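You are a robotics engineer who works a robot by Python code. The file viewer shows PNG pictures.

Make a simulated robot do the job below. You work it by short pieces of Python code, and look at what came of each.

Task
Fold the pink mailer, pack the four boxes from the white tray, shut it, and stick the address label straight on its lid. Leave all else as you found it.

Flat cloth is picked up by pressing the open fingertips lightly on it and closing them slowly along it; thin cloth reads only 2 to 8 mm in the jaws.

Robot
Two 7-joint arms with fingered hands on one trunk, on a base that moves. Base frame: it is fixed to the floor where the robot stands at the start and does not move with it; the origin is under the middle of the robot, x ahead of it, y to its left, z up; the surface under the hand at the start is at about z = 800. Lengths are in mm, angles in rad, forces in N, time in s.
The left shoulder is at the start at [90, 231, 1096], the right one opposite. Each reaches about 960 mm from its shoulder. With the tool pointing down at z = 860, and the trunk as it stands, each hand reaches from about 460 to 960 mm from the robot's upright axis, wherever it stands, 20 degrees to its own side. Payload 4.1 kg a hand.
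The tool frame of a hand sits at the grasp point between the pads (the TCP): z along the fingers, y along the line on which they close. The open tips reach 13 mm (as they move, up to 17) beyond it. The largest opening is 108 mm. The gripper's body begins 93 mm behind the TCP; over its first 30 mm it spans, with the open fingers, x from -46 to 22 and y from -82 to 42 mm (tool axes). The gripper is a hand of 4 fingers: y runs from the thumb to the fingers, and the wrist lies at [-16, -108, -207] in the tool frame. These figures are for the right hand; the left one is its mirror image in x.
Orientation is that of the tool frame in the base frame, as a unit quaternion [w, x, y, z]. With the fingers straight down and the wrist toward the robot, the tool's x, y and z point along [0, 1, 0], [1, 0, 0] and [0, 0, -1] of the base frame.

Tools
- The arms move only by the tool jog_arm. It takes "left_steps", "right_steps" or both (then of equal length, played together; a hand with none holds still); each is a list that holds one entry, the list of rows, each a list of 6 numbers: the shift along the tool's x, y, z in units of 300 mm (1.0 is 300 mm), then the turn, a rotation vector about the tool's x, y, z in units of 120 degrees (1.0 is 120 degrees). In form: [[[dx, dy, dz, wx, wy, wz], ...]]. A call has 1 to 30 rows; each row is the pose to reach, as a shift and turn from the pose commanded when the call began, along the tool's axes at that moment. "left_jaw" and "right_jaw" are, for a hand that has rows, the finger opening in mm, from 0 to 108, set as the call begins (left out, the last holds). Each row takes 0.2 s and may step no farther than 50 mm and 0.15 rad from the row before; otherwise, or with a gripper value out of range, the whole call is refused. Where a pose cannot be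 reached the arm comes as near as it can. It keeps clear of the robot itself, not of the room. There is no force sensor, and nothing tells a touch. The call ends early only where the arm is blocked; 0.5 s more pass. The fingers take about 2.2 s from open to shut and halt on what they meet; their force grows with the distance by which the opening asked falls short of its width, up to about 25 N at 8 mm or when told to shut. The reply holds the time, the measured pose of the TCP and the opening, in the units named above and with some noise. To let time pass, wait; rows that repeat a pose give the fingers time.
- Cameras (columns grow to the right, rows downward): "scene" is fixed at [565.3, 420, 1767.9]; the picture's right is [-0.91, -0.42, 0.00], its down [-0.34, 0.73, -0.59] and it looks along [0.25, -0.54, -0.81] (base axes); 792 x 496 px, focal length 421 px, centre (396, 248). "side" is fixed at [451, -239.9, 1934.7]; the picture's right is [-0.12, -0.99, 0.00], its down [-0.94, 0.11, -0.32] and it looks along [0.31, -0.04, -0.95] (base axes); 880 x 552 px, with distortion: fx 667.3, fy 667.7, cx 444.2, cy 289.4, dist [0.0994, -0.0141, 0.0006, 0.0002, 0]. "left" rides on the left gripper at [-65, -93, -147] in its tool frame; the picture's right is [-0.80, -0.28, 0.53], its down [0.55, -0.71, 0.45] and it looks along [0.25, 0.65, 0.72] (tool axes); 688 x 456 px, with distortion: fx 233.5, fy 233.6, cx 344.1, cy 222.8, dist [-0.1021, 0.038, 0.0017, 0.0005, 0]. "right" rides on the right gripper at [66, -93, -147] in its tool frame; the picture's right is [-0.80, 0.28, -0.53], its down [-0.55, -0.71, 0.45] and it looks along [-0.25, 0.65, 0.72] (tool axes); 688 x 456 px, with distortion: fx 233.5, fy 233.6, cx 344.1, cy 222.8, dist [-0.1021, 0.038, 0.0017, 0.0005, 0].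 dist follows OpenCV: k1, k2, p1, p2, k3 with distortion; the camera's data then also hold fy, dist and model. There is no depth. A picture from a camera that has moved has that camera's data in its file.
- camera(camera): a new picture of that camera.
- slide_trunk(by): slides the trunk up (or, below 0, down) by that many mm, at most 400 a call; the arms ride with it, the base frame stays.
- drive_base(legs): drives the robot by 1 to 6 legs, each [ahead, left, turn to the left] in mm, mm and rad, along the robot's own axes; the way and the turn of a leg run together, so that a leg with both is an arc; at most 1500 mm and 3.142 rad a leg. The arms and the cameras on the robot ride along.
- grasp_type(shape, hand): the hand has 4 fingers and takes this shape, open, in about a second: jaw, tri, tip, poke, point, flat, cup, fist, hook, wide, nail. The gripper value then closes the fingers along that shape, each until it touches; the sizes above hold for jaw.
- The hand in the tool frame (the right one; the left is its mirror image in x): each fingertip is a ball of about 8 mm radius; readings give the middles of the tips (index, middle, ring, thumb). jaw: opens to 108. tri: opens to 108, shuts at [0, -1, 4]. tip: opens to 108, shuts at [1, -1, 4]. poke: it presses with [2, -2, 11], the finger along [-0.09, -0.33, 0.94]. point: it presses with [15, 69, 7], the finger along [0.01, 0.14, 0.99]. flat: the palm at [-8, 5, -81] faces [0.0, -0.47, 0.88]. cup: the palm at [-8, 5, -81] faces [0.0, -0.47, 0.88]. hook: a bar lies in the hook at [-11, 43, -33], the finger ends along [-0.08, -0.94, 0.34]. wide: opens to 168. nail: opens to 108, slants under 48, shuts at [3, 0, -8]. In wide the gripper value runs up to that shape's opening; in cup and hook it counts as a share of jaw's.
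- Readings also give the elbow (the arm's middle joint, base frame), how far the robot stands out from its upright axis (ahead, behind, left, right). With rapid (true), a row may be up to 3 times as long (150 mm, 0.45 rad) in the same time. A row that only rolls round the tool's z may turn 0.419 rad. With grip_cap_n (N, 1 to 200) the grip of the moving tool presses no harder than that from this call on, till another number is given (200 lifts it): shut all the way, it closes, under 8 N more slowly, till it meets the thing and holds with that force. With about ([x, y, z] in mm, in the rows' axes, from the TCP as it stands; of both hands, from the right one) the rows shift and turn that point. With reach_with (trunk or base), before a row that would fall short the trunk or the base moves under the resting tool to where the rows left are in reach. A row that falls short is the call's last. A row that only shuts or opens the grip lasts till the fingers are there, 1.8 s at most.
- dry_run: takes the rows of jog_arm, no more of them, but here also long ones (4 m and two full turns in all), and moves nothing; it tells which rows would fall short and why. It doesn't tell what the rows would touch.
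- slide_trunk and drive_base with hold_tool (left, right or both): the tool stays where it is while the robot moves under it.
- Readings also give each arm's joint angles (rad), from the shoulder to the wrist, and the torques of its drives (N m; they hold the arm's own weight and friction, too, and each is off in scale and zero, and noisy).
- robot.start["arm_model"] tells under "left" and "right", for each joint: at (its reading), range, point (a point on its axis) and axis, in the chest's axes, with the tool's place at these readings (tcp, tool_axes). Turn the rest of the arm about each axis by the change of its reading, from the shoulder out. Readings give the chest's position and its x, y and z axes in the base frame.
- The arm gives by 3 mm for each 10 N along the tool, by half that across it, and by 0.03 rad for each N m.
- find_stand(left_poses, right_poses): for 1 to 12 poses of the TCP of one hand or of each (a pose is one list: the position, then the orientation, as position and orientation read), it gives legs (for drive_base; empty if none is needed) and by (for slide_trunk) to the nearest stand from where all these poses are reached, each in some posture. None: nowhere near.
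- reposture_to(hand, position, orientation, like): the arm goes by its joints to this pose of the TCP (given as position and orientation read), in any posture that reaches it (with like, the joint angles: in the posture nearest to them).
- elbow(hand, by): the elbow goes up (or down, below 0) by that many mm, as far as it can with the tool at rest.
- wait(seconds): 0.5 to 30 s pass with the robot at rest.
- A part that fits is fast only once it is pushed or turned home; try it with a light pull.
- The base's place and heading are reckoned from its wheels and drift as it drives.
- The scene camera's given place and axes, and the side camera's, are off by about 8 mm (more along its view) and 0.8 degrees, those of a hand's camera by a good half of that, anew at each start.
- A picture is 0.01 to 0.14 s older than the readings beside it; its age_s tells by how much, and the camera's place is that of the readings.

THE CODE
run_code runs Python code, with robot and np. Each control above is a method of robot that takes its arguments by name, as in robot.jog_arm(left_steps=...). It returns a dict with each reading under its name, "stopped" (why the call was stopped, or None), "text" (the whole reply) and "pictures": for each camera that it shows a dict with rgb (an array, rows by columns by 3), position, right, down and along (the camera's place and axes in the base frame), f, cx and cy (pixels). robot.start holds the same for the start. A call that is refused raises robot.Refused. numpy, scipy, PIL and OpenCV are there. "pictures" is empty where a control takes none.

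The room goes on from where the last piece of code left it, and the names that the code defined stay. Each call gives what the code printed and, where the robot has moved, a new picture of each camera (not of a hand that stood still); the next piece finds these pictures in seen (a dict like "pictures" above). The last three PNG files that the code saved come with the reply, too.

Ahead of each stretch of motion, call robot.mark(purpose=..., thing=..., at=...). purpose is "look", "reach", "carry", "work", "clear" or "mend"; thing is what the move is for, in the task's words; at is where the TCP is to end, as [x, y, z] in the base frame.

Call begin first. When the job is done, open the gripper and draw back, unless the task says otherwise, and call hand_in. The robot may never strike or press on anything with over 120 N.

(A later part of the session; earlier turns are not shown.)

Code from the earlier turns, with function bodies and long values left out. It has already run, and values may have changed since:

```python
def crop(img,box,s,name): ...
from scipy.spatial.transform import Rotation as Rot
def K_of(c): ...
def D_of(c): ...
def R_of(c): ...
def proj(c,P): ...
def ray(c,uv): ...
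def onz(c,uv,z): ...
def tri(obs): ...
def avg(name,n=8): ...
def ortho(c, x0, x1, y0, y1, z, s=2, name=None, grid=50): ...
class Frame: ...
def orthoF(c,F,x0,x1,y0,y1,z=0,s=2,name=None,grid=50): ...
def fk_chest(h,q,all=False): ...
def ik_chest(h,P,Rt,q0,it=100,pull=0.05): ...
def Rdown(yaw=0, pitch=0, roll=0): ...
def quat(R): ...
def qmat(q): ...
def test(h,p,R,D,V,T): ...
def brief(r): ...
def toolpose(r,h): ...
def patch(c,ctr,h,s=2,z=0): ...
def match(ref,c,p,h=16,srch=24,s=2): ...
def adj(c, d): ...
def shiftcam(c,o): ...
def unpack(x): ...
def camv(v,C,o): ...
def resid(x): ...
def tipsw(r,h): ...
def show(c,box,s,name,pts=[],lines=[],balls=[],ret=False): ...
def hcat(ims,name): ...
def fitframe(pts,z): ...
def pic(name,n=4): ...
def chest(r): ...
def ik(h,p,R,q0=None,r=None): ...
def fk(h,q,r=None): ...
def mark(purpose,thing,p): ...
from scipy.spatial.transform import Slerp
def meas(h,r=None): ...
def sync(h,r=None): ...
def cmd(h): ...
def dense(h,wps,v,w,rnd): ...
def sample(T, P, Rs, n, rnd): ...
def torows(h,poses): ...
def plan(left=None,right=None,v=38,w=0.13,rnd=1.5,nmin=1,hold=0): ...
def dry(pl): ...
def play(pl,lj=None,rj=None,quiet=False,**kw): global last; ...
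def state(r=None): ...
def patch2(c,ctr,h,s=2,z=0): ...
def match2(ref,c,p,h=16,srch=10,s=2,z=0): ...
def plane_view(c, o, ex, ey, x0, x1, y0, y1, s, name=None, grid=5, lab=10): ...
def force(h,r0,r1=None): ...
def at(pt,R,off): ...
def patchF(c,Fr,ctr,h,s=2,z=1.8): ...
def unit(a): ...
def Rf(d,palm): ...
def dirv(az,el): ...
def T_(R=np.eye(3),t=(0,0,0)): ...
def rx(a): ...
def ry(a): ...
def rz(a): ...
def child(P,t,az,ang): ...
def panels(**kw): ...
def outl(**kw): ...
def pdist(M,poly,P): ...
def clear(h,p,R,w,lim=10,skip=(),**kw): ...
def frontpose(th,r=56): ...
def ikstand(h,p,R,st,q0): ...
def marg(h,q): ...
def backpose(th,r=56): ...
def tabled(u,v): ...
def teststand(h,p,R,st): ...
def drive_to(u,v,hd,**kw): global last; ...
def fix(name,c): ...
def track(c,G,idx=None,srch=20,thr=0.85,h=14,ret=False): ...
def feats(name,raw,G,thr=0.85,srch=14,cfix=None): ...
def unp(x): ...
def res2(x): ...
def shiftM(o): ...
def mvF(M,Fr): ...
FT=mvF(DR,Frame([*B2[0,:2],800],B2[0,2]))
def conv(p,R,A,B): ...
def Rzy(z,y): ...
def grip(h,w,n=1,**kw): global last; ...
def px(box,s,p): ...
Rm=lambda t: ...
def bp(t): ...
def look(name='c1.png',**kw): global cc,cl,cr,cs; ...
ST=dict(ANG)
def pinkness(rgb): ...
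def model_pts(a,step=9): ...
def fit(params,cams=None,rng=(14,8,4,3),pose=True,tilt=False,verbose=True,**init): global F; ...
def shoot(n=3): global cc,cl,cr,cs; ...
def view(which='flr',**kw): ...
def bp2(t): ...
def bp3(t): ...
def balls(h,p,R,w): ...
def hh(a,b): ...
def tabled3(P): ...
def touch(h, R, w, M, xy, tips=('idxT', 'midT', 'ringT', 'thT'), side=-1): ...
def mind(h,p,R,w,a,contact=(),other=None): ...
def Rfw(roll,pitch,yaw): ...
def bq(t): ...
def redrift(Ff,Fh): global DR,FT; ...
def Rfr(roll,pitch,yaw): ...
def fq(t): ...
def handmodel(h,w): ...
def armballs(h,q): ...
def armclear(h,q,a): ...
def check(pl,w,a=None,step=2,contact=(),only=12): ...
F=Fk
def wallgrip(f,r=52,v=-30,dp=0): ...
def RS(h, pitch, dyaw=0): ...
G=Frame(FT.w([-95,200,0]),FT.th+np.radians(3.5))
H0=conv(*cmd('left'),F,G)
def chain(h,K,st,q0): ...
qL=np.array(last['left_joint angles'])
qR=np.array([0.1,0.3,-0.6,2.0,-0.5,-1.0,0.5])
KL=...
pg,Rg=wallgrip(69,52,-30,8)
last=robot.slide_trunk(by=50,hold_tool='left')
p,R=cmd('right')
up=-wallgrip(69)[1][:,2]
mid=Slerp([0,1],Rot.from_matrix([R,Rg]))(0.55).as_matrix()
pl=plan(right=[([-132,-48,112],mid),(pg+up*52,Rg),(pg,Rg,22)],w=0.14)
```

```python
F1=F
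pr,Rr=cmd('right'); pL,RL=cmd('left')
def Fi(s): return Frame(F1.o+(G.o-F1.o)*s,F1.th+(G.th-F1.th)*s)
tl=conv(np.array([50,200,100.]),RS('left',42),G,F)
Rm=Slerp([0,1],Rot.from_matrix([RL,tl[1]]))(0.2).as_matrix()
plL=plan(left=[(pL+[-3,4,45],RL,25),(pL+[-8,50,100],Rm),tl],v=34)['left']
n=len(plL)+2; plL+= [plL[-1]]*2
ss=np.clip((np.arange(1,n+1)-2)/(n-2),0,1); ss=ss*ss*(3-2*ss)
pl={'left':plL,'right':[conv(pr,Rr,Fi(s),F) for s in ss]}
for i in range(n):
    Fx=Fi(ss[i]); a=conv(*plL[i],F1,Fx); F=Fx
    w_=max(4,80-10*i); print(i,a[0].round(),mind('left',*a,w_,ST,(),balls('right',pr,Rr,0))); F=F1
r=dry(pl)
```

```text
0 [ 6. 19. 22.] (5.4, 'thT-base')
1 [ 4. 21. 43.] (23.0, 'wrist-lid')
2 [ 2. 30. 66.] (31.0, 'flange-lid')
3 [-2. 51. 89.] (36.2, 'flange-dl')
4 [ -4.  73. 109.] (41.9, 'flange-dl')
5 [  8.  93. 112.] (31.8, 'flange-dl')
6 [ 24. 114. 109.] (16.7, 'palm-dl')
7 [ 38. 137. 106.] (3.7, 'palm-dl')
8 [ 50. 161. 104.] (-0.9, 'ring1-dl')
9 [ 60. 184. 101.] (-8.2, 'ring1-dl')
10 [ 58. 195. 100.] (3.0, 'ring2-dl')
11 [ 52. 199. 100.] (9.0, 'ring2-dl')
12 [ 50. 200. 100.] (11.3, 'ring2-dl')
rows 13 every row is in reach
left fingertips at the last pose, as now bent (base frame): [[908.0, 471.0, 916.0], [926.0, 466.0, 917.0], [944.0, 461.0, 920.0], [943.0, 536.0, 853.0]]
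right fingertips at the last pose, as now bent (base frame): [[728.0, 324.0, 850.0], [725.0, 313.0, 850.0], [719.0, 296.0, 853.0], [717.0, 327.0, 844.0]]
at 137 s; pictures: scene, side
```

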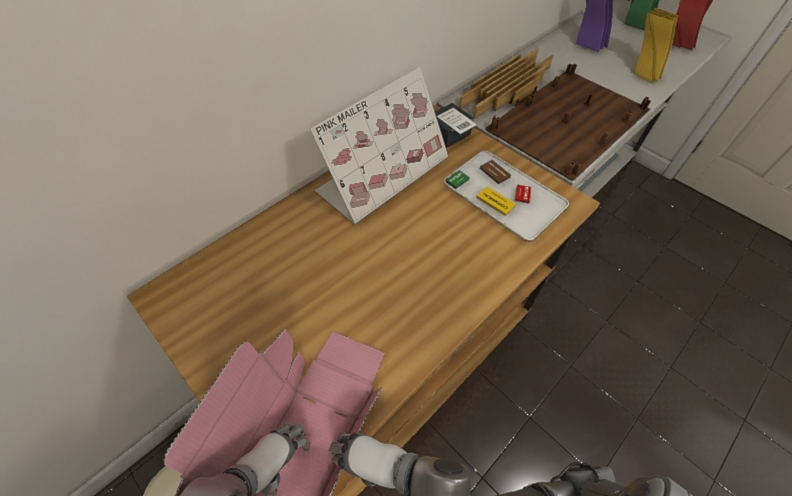

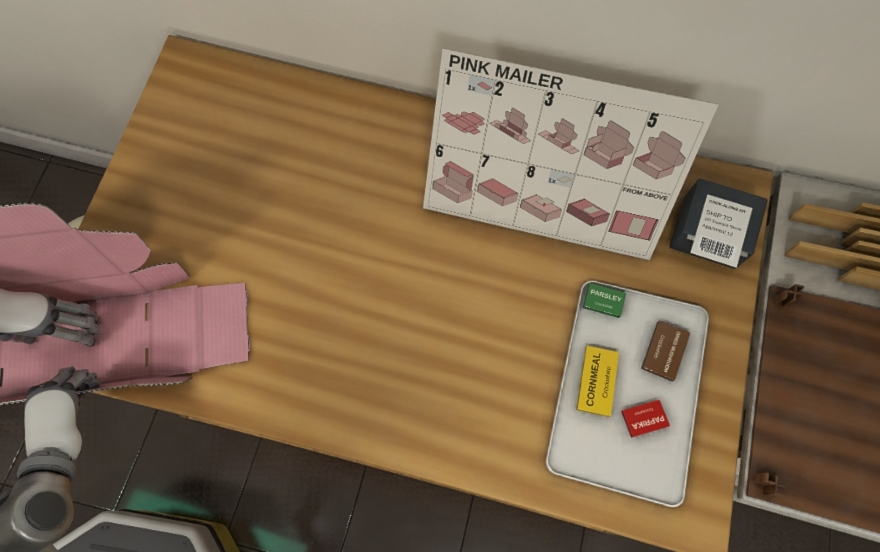

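```python
tl=conv(np.array([5,220,75.]),RS('left',42),G,F)
Rm=Slerp([0,1],Rot.from_matrix([RL,tl[1]]))(0.2).as_matrix()
plL=plan(left=[(pL+[-3,4,45],RL,25),(pL+[-6,55,95],Rm),tl],v=32)['left']
n=len(plL)
ss=np.clip((np.arange(1,n+1)-2)/(n-2),0,1); ss=ss*ss*(3-2*ss)
pl={'left':plL,'right':[conv(pr,Rr,Fi(s),F) for s in ss]}
mn=[]
for i in range(n):
    for lag in (0,2):
        Fx=Fi(ss[max(0,i-lag)]); a=conv(*plL[i],F1,Fx); F=Fx
        w_=max(4,80-10*i); mn.append(mind('left',a[0]-[0,0,8*(i>0)],a[1],w_,ST,(),balls('right',pr,Rr,0))); F=F1
print(mn)
r=dry(pl)
if 'short' not in r['text'] and min(mn[2:])[0]>10:
    mark('carry','pink mailer',pl['right'][-1][0])
    play(pl,lj=4,quiet=True); sync('left')
    F=G; shoot(); fit(['f','b','fl','fr','l']); state(); view()
```

```text
[(5.5, 'thT-base'), (5.5, 'thT-base'), (18.4, 'thT-base'), (18.4, 'thT-base'), (30.4, 'flange-lid'), (28.9, 'flange-lid'), (36.3, 'flange-dl'), (29.3, 'flange-dl'), (44.0, 'flange-dl'), (29.3, 'flange-dl'), (43.5, 'flange-dl'), (19.8, 'flange-dl'), (41.5, 'palm-dl'), (14.8, 'palm-dl'), (40.3, 'palm-dl'), (13.1, 'palm-dl'), (45.6, 'ring1-dl'), (19.8, 'ring1-dl'), (47.3, 'thT-li'), (33.0, 'ring1-dl'), (44.7, 'thT-li'), (44.7, 'thT-li')]
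rows 11 every row is in reach
left fingertips at the last pose, as now bent (base frame): [[871.0, 503.0, 891.0], [888.0, 498.0, 892.0], [907.0, 493.0, 896.0], [906.0, 568.0, 828.0]]
right fingertips at the last pose, as now bent (base frame): [[728.0, 324.0, 850.0], [725.0, 313.0, 850.0], [719.0, 296.0, 853.0], [717.0, 327.0, 844.0]]
{'f': '79.1(0.3)', 'b': '79.6(0.1)', 'fl': '-14.3(0.7)', 'fr': '-3.9(0.4)', 'l': '2.9(0.2)'} shift [-3.23 -6.2  -6.78 -0.    0.   -0.  ] in table [-97.85 193.61] -3.28 n [('side', 64), ('scene', 65), ('left', 139), ('right', 67)] med 1.4
left at [-19.9  228.66  62.2 ] off [0. 0. 0.] rot [0. 0. 0.] w 5.0 
   q [ 0.42  0.56 -0.07  1.54  1.94 -1.47 -1.2 ] tq [17.57 10.49  5.31  8.66  1.03  0.32  0.28] 
   tips [[-8.7, 9.3, 4.4], [10.0, 10.6, 3.7], [27.6, 10.0, 0.4], [-0.7, -10.9, 2.5]]
right at [-88.1  -33.58  49.4 ] off [-0.12  0.34 -0.15] rot [-0.34 -0.1   0.08] w 0.5 
   q [-0.    0.22 -0.89  2.2  -0.76 -1.28  0.89] tq [ 5.96 -4.19  1.85  9.26 -1.44  0.9   0.07] 
   tips [[8.1, 8.3, 4.4], [-11.2, 5.1, 1.9], [-26.5, 4.4, -0.2], [1.0, -6.0, 1.9]]
at 140 s; pictures: scene, right, left, side, c1.png, c2.png, c3.png
```

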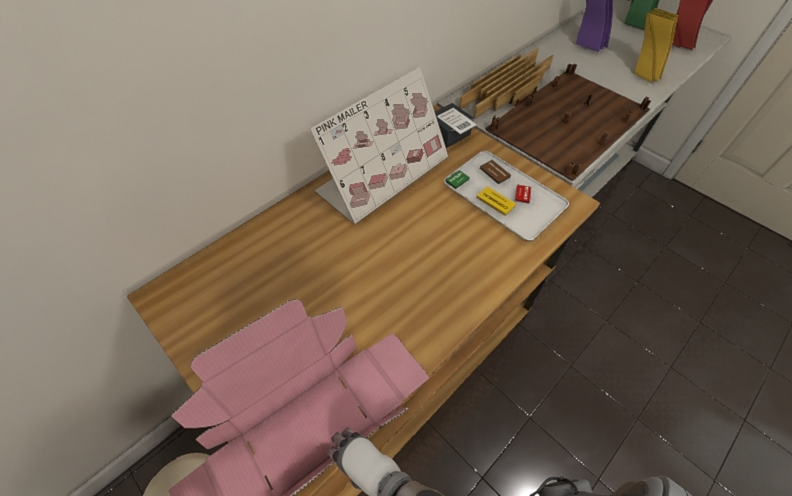

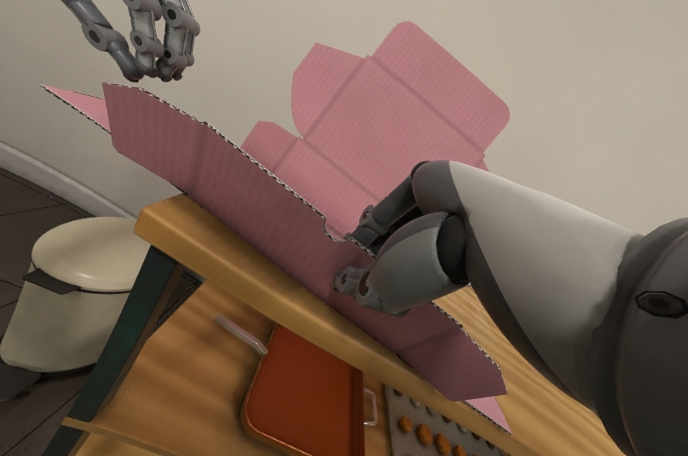

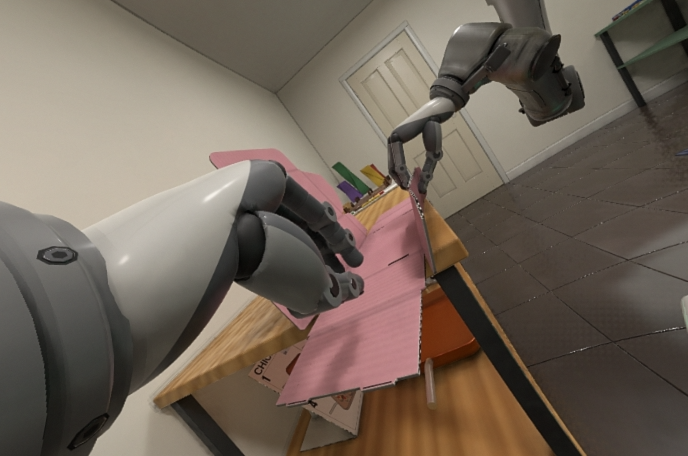

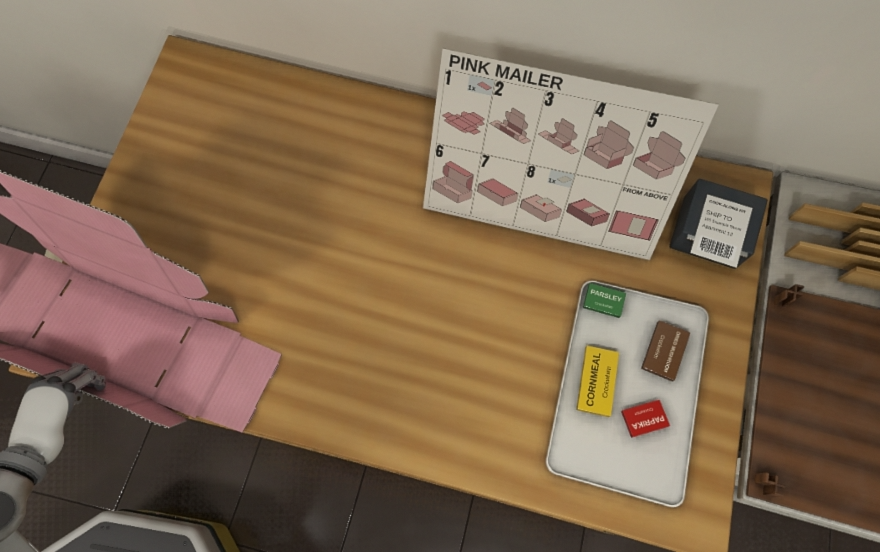

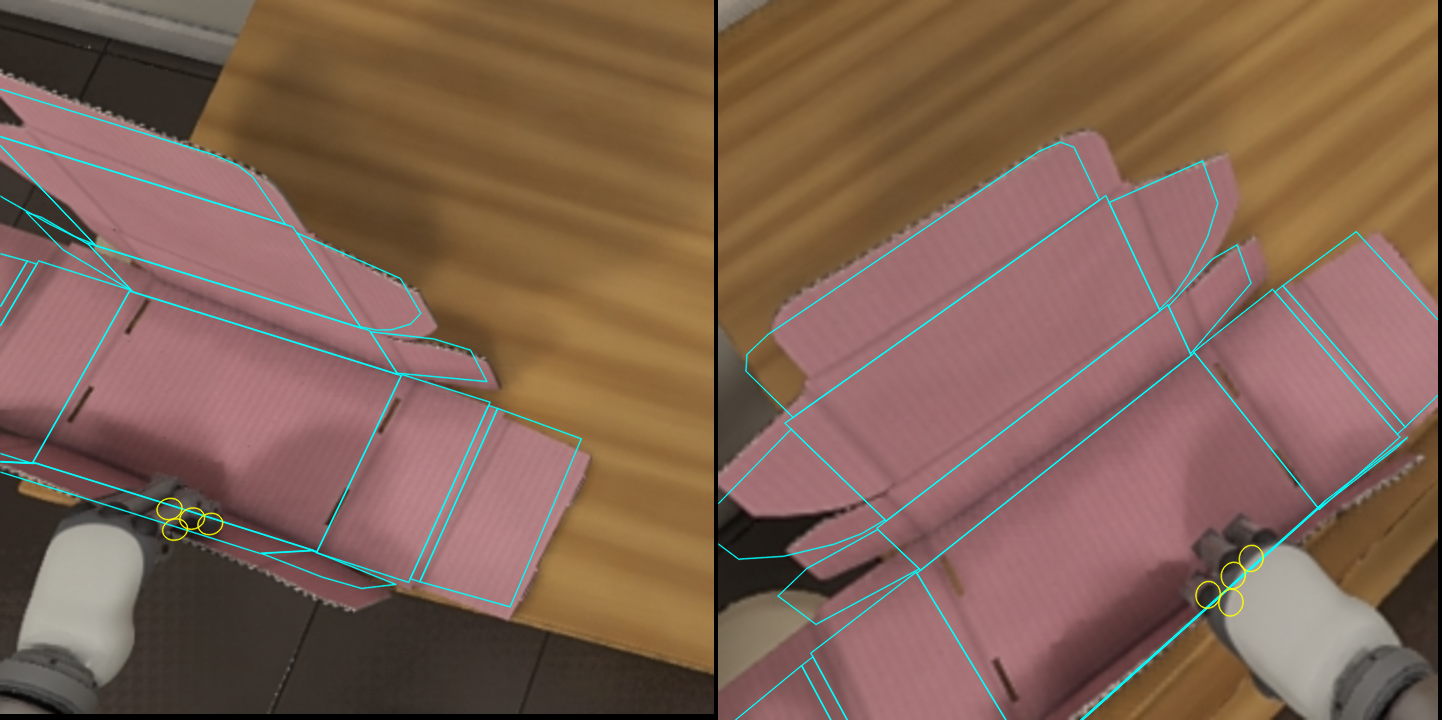

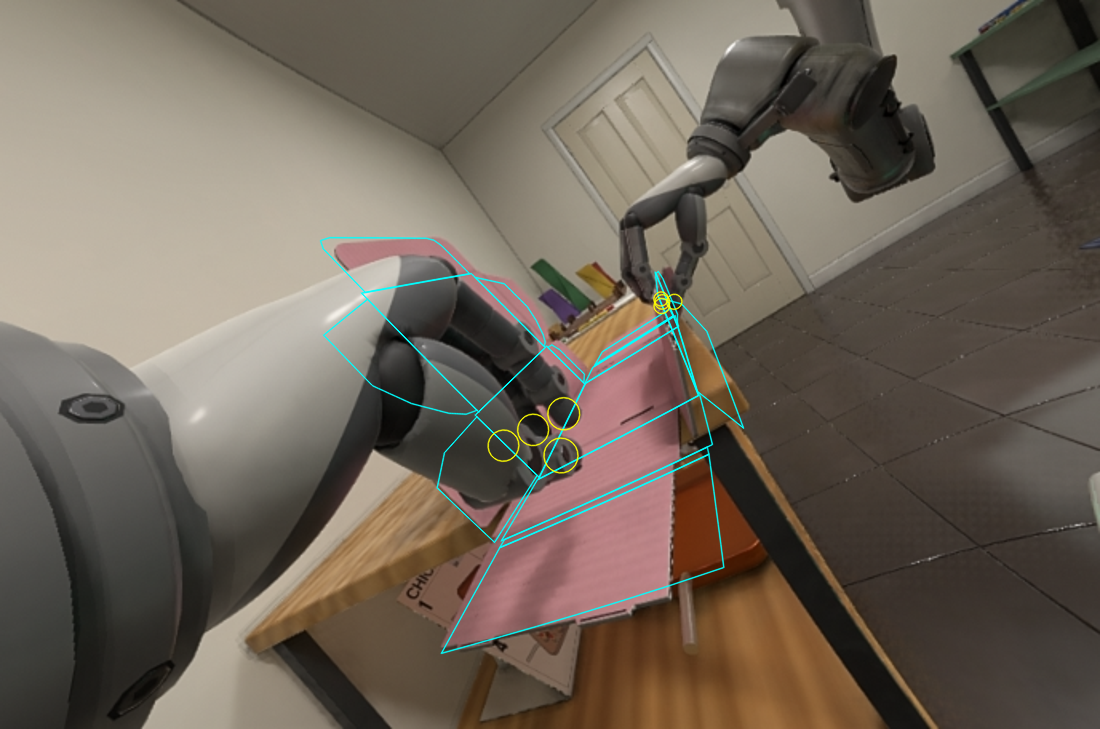

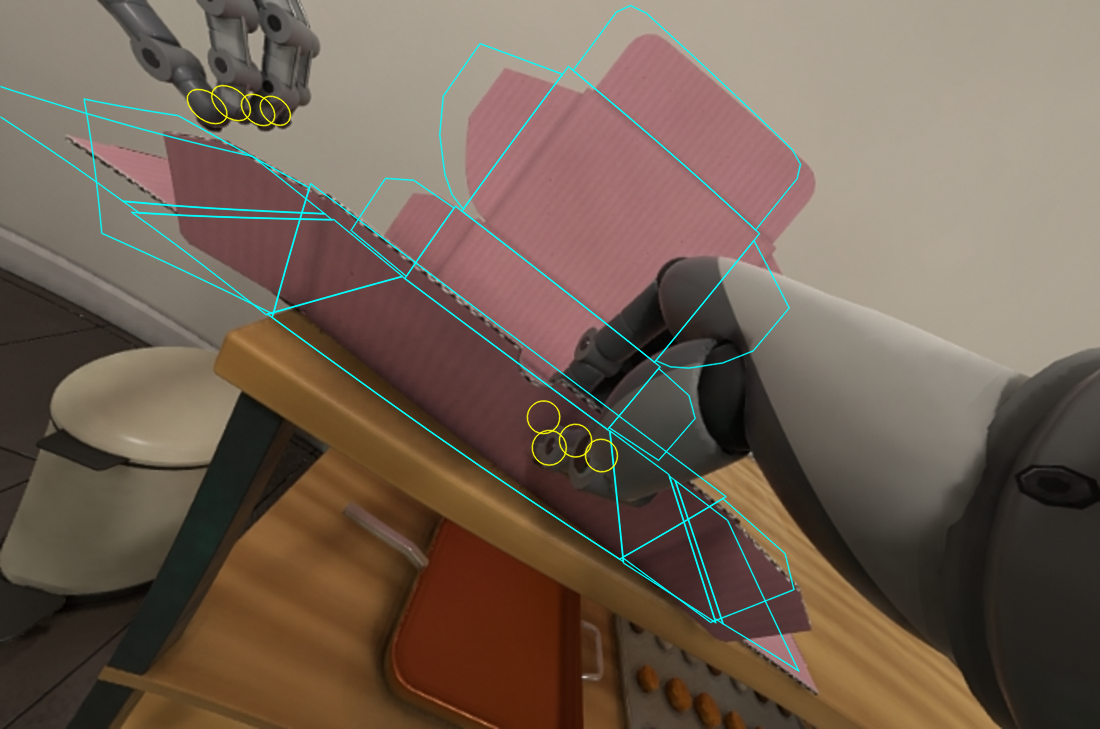

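```python
def seedF(du,dv,dth,Fb=None,piv=(0,0)):
    Fb=Fb or F; th=Fb.th+np.radians(dth); c=Fb.w([piv[0],piv[1],0]); 
    return Frame(c-rz(np.degrees(th))@[piv[0],piv[1],0]+Fb.R@[du,dv,0],th)
for dth in (-10,-12):
    F=seedF(0,0,dth,G,(-76,-30)); fit(['f','b','fl','fr','l','bl','br'],f=70,b=84,fl=-12,fr=-8,l=0,bl=-13,br=-13)
fit(['f','b','fl','fr','l','bl','br'],tilt=True)
state(); view()
```

```text
{'f': '70.6(0.1)', 'b': '80.6(0.0)', 'fl': '-10.2(0.3)', 'fr': '-6.5(0.2)', 'l': '-1.0(0.1)', 'bl': '-11.3(0.3)', 'br': '-13.2(0.3)'} shift [ 1.26 -3.16 -0.77 -0.    0.   -0.  ] in table [-89.23 183.34] -7.27 n [('side', 196), ('scene', 207), ('left', 217), ('right', 164)] med 0.71
{'f': '70.6(0.1)', 'b': '80.6(0.0)', 'fl': '-10.2(0.3)', 'fr': '-6.5(0.3)', 'l': '-1.0(0.1)', 'bl': '-11.4(0.3)', 'br': '-13.1(0.3)'} shift [ 0.27 -0.46  1.23 -0.    0.   -0.  ] in table [-89.23 183.36] -7.27 n [('side', 196), ('scene', 207), ('left', 217), ('right', 164)] med 0.72
{'f': '70.0(0.2)', 'b': '81.0(0.1)', 'fl': '-10.1(0.3)', 'fr': '-6.9(0.2)', 'l': '-0.9(0.1)', 'bl': '-11.0(0.3)', 'br': '-13.1(0.3)'} shift [ 0.39  0.08 -0.04 -1.02  0.36 -0.08] in table [-88.83 183.38] -7.31 n [('side', 198), ('scene', 208), ('left', 215), ('right', 161)] med 0.69
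left at [-46.17 235.69  62.2 ] off [0. 0. 0.] rot [0. 0. 0.] w 5.0 
   q [ 0.42  0.56 -0.07  1.54  1.94 -1.47 -1.2 ] tq [17.57 10.49  5.31  8.66  1.03  0.32  0.28] 
   tips [[-8.7, 9.3, 4.4], [10.0, 10.6, 3.7], [27.6, 10.0, 0.4], [-0.7, -10.9, 2.5]]
right at [-95.77 -30.69  49.4 ] off [-0.14  0.33 -0.15] rot [-0.33 -0.12  0.08] w 0.5 
   q [-0.    0.22 -0.89  2.2  -0.76 -1.28  0.89] tq [ 5.96 -4.19  1.85  9.26 -1.44  0.9   0.07] 
   tips [[8.1, 8.3, 4.4], [-11.2, 5.1, 1.9], [-26.5, 4.4, -0.2], [1.0, -6.0, 1.9]]
at 140 s; pictures: c1.png, c2.png, c3.png
```

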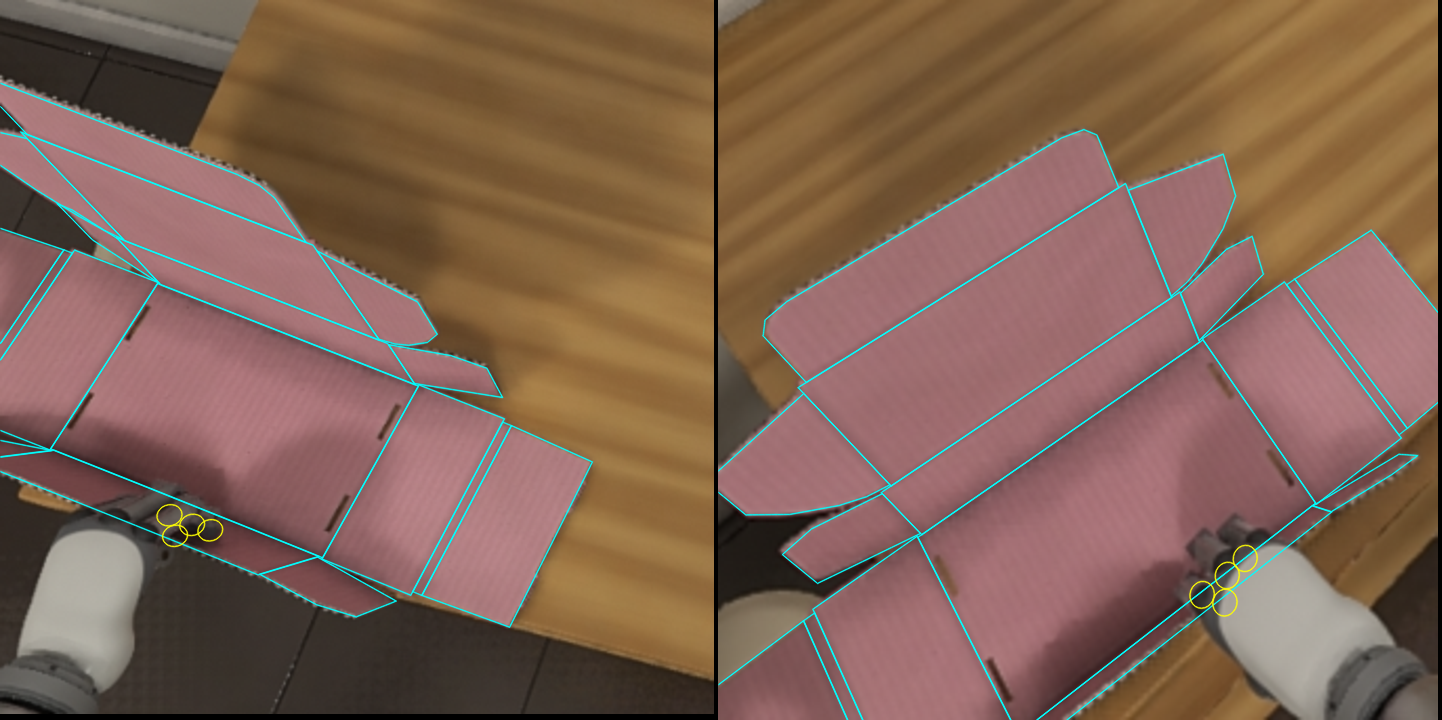

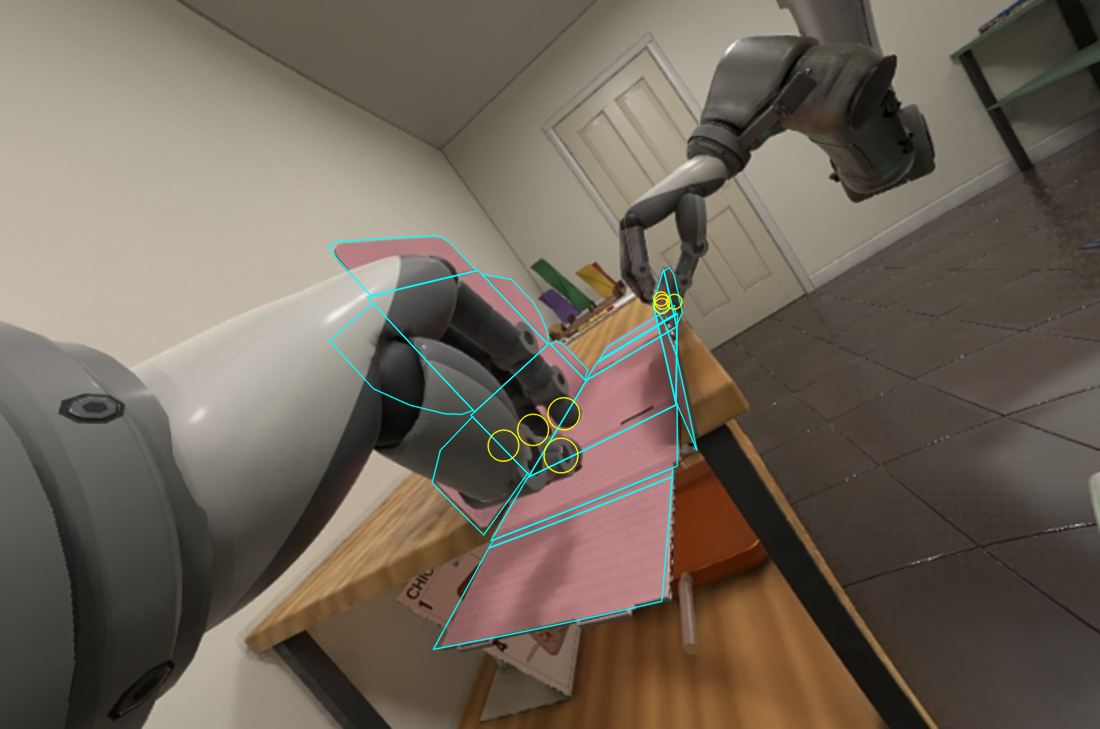

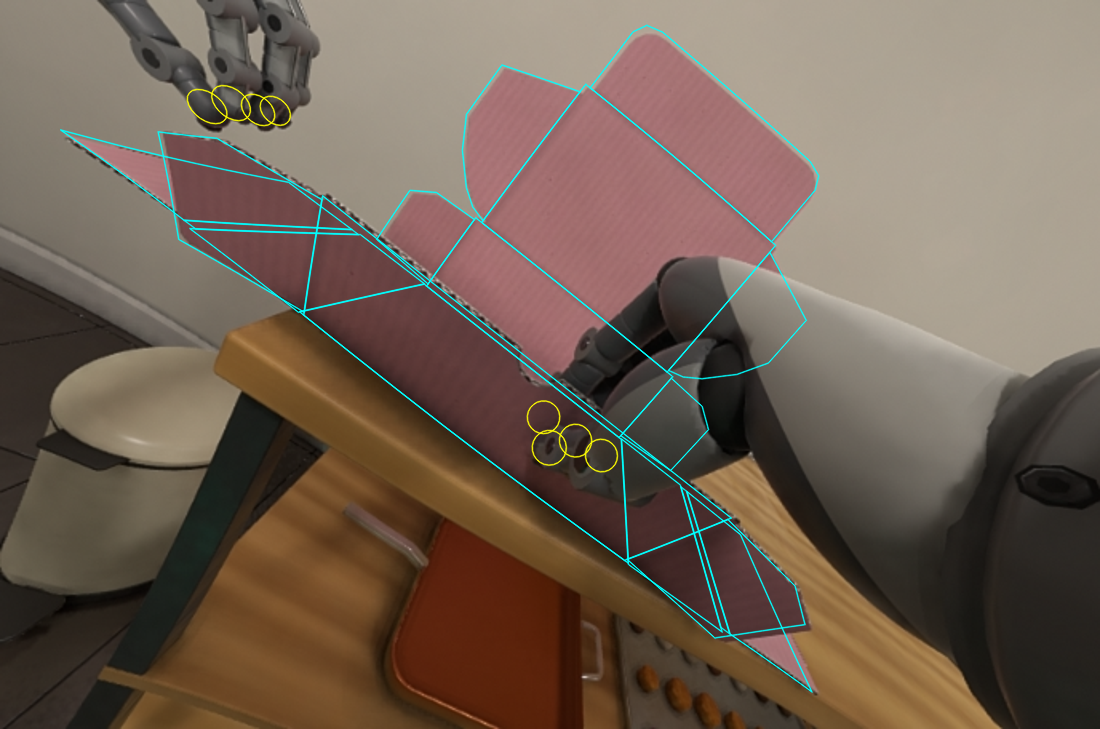

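```python
fit(['f','b','fl','fr','l','bl','br'])
def touch2(h,R,w,key,a,r,hg,ref,side=-1):
    M,poly=panels(**a)[key]; sg=np.sign(np.mean([q[1] for q in poly])) if key in('fl','fr','bl','br','dl','dr') else 1
    P,r_,n=balls(h,np.zeros(3),R,w); nn=M[:3,2]*side; c=(M@[r,hg*sg,0,1])[:3]; i=n.index(ref)
    p=c+nn*(r_[i]+1)-P[i]
    for k in range(12):
        d,Q=pdist(M,poly,P+p); m=(d-r_).min()
        if m>-0.3: break
        p=p-nn*m
    return p
def backear(h,dy0=-10,top=160,pitch=42):
    k='bl' if h=='left' else 'br'; W=[]
    for al in (-22,-8,15,40,62,80,100,120,140,top):
        dy=np.interp(al,[80,160],[dy0,12]); R=RS(h,pitch,dy)
        b=np.interp(al,[-10,20,70,100,160],[ST['b'],88,88,ST['b'],ST['b']-6]); a=dict(ST,b=b,**{k:al})
        if al<=80: p=touch2(h,R,4,k,a,np.interp(al,[0,62,80],[50,58,63]),26,'idxT')
        else: p=touch2(h,R,4,k,a,np.interp(al,[80,120,160],[30,50,56]),26,'ringT')
        W.append((p,R,a))
    return W
F2=F
for dth in (0,8,14):
  for dy0 in (-12,0):
    F=seedF(0,0,dth,F2,(-76,-30)); q=np.array(last['left_joint angles']); o=[]
    for p,R,a in backear('left',dy0):
        q,e,er=ik('left',p,R,q); o.append(round(marg('left',q),2) if e<2 else -1)
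    print(dth,dy0,o)
F=F2
for p,R,a in backear('left',-10): print(p.round(),clear('left',p,R,4,lim=12,**a))
```

```text
{'f': '70.6(0.1)', 'b': '80.6(0.0)', 'fl': '-10.2(0.3)', 'fr': '-6.5(0.2)', 'l': '-1.0(0.1)', 'bl': '-11.3(0.3)', 'br': '-13.2(0.3)'} shift [-0.37 -0.07  0.03 -0.    0.   -0.  ] in table [-89.21 183.35] -7.28 n [('side', 196), ('scene', 207), ('left', 217), ('right', 164)] med 0.71
0 -12 [-1, -1, -1, -1, -1, np.float64(-0.4), -1, -1, -1, np.float64(0.58)]
0 0 [-1, -1, -1, -1, -1, -1, -1, -1, -1, -1]
8 -12 [-1, -1, -1, np.float64(0.27), np.float64(0.38), np.float64(0.42), np.float64(0.57), np.float64(0.7), np.float64(0.81), np.float64(0.78)]
8 0 [-1, np.float64(0.07), np.float64(0.44), np.float64(0.53), np.float64(0.58), np.float64(0.61), np.float64(0.72), np.float64(0.81), np.float64(0.8), np.float64(0.77)]
14 -12 [-1, np.float64(-0.24), -1, -1, -1, -1, -1, -1, -1, -1]
14 0 [np.float64(0.41), np.float64(0.51), np.float64(0.59), np.float64(0.63), np.float64(0.68), np.float64(0.71), np.float64(0.81), np.float64(0.84), np.float64(0.82), np.float64(0.8)]
[128. 164.  17.] ['idx1-bl -0o', 'thT-table 9']
[115. 172.  19.] ['idx1-bl -0o']
[ 84. 178.  23.] ['idx2-bl 0o', 'thT-l 7i']
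[ 59. 173.  24.] ['idxT-bl 0o', 'thT-l 6i']
[ 41. 161.  25.] ['idxT-bl -0o', 'ring1-dl 11i', 'thT-l 6i']
[ 29. 146.  28.] ['mid2-bl -0o', 'ring1-dl 11i', 'thT-l 9i']
[ 13. 129.  27.] ['ringT-bl 0o', 'thT-l 7i', 'thT-table 9']
[  6. 107.  29.] ['thT-base 9i', 'ringT-bl 0o', 'thT-l 11i', 'thT-table 11']
[14. 86. 29.] ['thT-base 9i', 'ringT-bl -0o', 'thT-table 11']
[27. 69. 27.] ['thT-base 7i', 'ringT-bl 0o', 'thT-table 9']
at 140 s; pictures: none, as the robot has not moved
```

```python
F1=F; G=Frame(FT.w([-88,192,0]),FT.th+np.radians(9))
pr,Rr=cmd('right')
def about(p,R,c,Rd): c=np.array(c,float); return c+Rd@(p-c),Rd@R
W=[conv(pr,Rr,Fi(s),F) for s in (0.25,0.5,0.75,1)]
hinge=np.array([-76,0,1.]); rad=(pr-hinge)*[1,0,1]; rad/=np.linalg.norm(rad)
W=[(*w_,12) for w_ in W]
for ang,dn in ((1,4),(8,6),(14,7),(21,7)):
    a=about(pr-rad*dn,Rr,hinge,ry(ang)); W.append((*conv(*a,G,F),6))
print(a[0])
pl=plan(right=W,w=0.07,rnd=1.0)
r=dry(pl)
if 'short' not in r['text']:
    mark('work','pink mailer front wall',W[-1][0])
    rb=last; play(pl,quiet=True)
    F=G; shoot(); fit(['f','b','fl','fr','l','bl','br'],f=88); state(); view()
```

```text
[-76.52 -30.9   46.23]
rows 11 every row is in reach
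right fingertips at the last pose, as now bent (base frame): [[752.0, 307.0, 844.0], [748.0, 289.0, 844.0], [746.0, 272.0, 846.0], [737.0, 301.0, 844.0]]
{'f': '86.7(0.3)', 'b': '77.8(0.1)', 'fl': '-1.7(0.4)', 'fr': '-11.4(0.8)', 'l': '-0.7(0.1)', 'bl': '-12.6(0.3)', 'br': '20.2(0.9)'} shift [-2.02 10.58  5.58  0.    0.    0.  ] in table [-91.65 202.13] 14.58 n [('side', 59), ('scene', 81), ('left', 126), ('right', 105)] med 0.96
left at [ 42.92 217.05  62.1 ] off [-0.1  -0.01 -0.1 ] rot [0. 0. 0.] w 5.0 
   q [ 0.42  0.56 -0.07  1.55  1.94 -1.47 -1.2 ] tq [17.   10.65  5.78  9.03  1.13  0.29  0.27] 
   tips [[-8.7, 9.3, 4.4], [10.0, 10.6, 3.7], [27.6, 10.0, 0.4], [-0.7, -10.9, 2.5]]
right at [-78.24 -34.99  49.5 ] off [-0.06 -0.95  3.27] rot [-0.56 -0.09 -0.3 ] w 0.0 
   q [ 0.28  0.44 -0.76  2.31  0.04 -1.51  0.77] tq [ 9.25  2.55  4.2   5.39 -0.93 -0.08 -0.02] 
   tips [[12.4, 3.6, 3.6], [-11.6, 4.6, 2.2], [-26.5, 4.4, -0.2], [0.9, -9.6, 2.4]]
at 143 s; pictures: scene, right, side, c1.png, c2.png, c3.png
```

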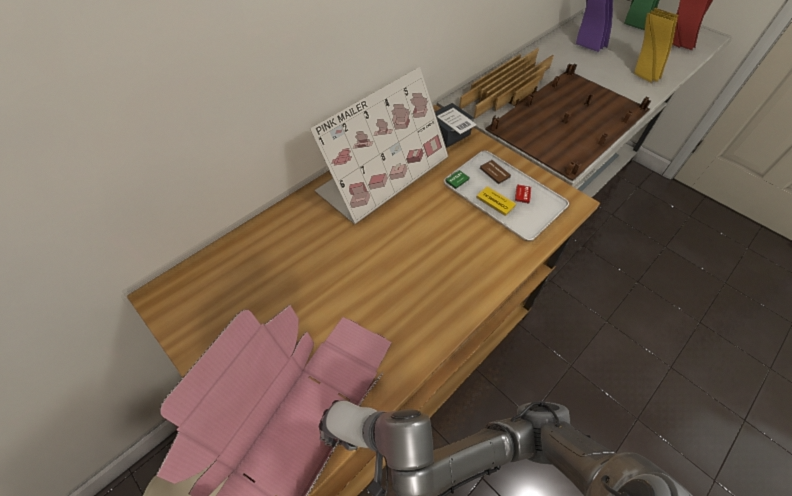

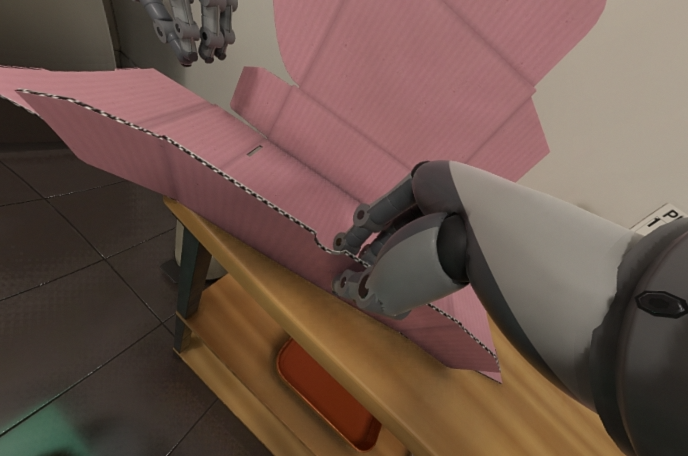

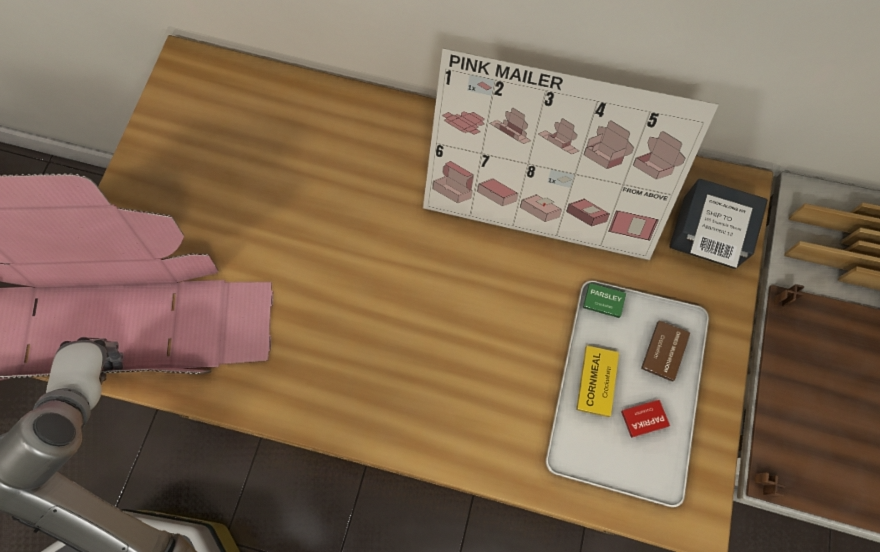

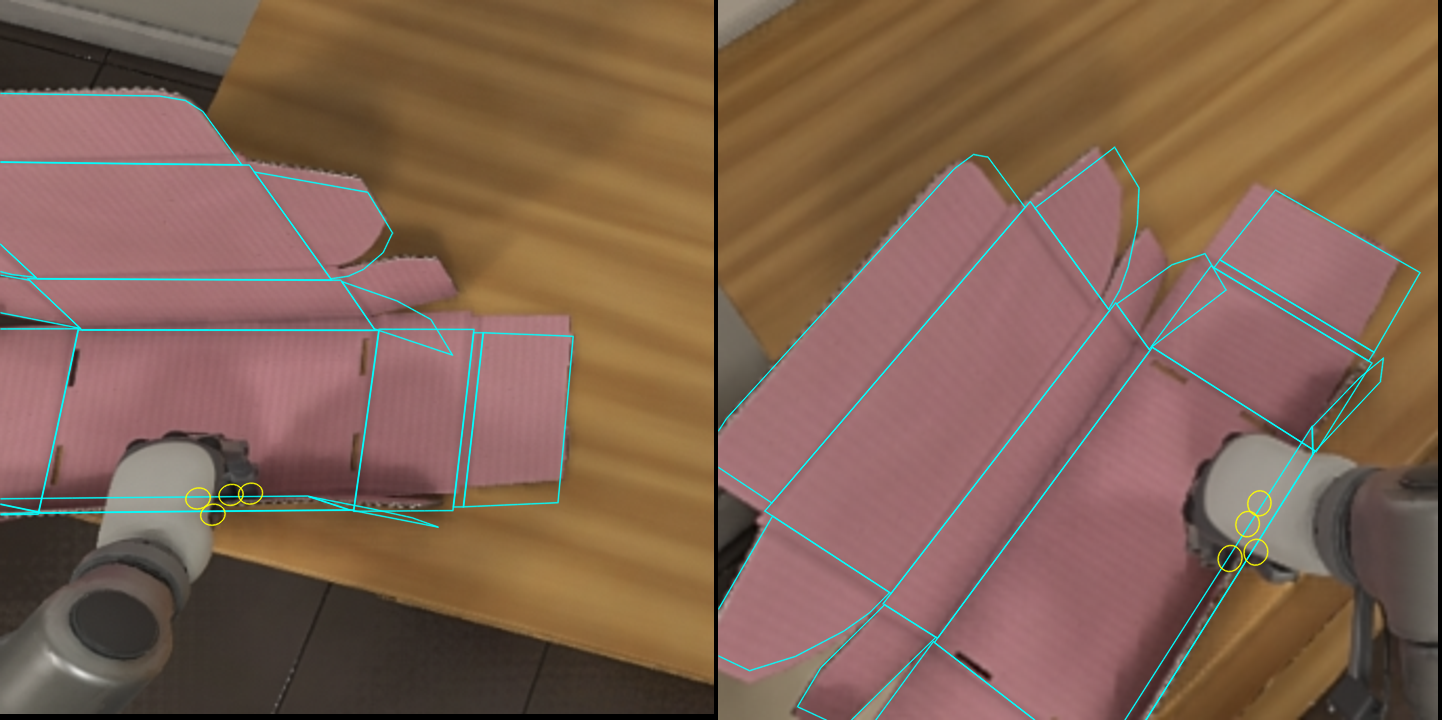

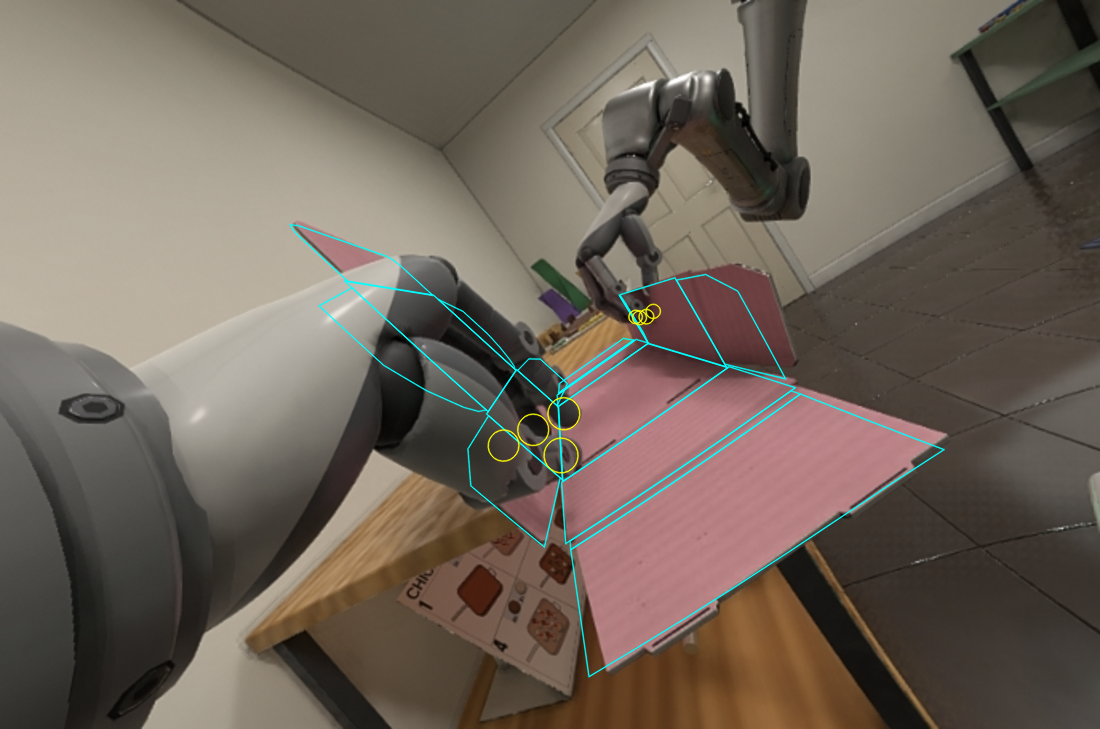

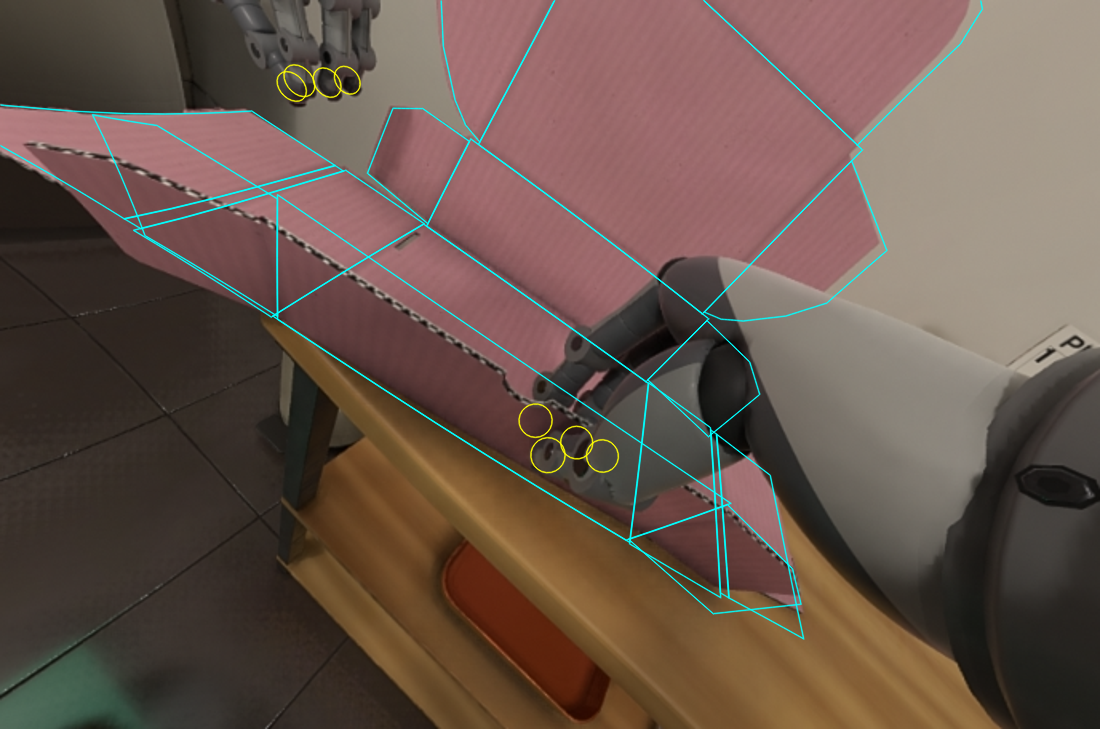

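```python
def multifit(params,seeds,inits,piv=(0,0),**kw):
    # tries several first guesses, keeps the one with most matched edge points
    global F
    import io,contextlib,re
    Fb=F; S0=dict(ST); best=None
    for sd in seeds:
        for ini in inits:
            ST.update(S0); F=seedF(*sd,Fb,piv); s=io.StringIO()
            with contextlib.redirect_stdout(s): fit(params,**kw,**ini)
            t=s.getvalue(); n=sum(int(x) for x in re.findall(r"', (\d+)\)",t)); med=float(t.split('med')[1]); sc=n/(0.5+med)
            if best is None or sc>best[0]: best=(sc,F,dict(ST),t)
    F=best[1]; ST.update(best[2]); print(best[3].strip())
multifit(['f','b','fl','fr','l','bl','br'],[(0,0,3),(3,0,5)],[dict(f=f_,b=80,fl=-10,fr=-7,br=-13,bl=-11,l=-1) for f_ in (76,84)],piv=(0,120))
state(); view()
```

```text
{'f': '76.5(0.2)', 'b': '79.2(0.0)', 'fl': '-10.8(0.2)', 'fr': '-6.3(0.3)', 'l': '0.1(0.1)', 'bl': '-13.7(0.4)', 'br': '-13.3(0.4)'} shift [-6.2   0.9  -2.59 -0.   -0.   -0.  ] in table [-84.88 204.73] 16.99 n [('side', 154), ('scene', 178), ('left', 161), ('right', 169)] med 0.71
left at [ 44.79 214.54  62.1 ] off [-0.1  -0.01 -0.1 ] rot [0. 0. 0.] w 5.0 
   q [ 0.42  0.56 -0.07  1.55  1.94 -1.47 -1.2 ] tq [17.   10.65  5.78  9.03  1.13  0.29  0.27] 
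   tips [[-8.7, 9.3, 4.4], [10.0, 10.6, 3.7], [27.6, 10.0, 0.4], [-0.7, -10.9, 2.5]]
right at [-86.88 -32.17  49.5 ] off [-0.1  -0.95  3.27] rot [-0.56 -0.06 -0.3 ] w 0.0 
   q [ 0.28  0.44 -0.76  2.31  0.04 -1.51  0.77] tq [ 9.25  2.55  4.2   5.39 -0.93 -0.08 -0.02] 
   tips [[12.4, 3.6, 3.6], [-11.6, 4.6, 2.2], [-26.5, 4.4, -0.2], [0.9, -9.6, 2.4]]
at 143 s; pictures: c1.png, c2.png, c3.png
```

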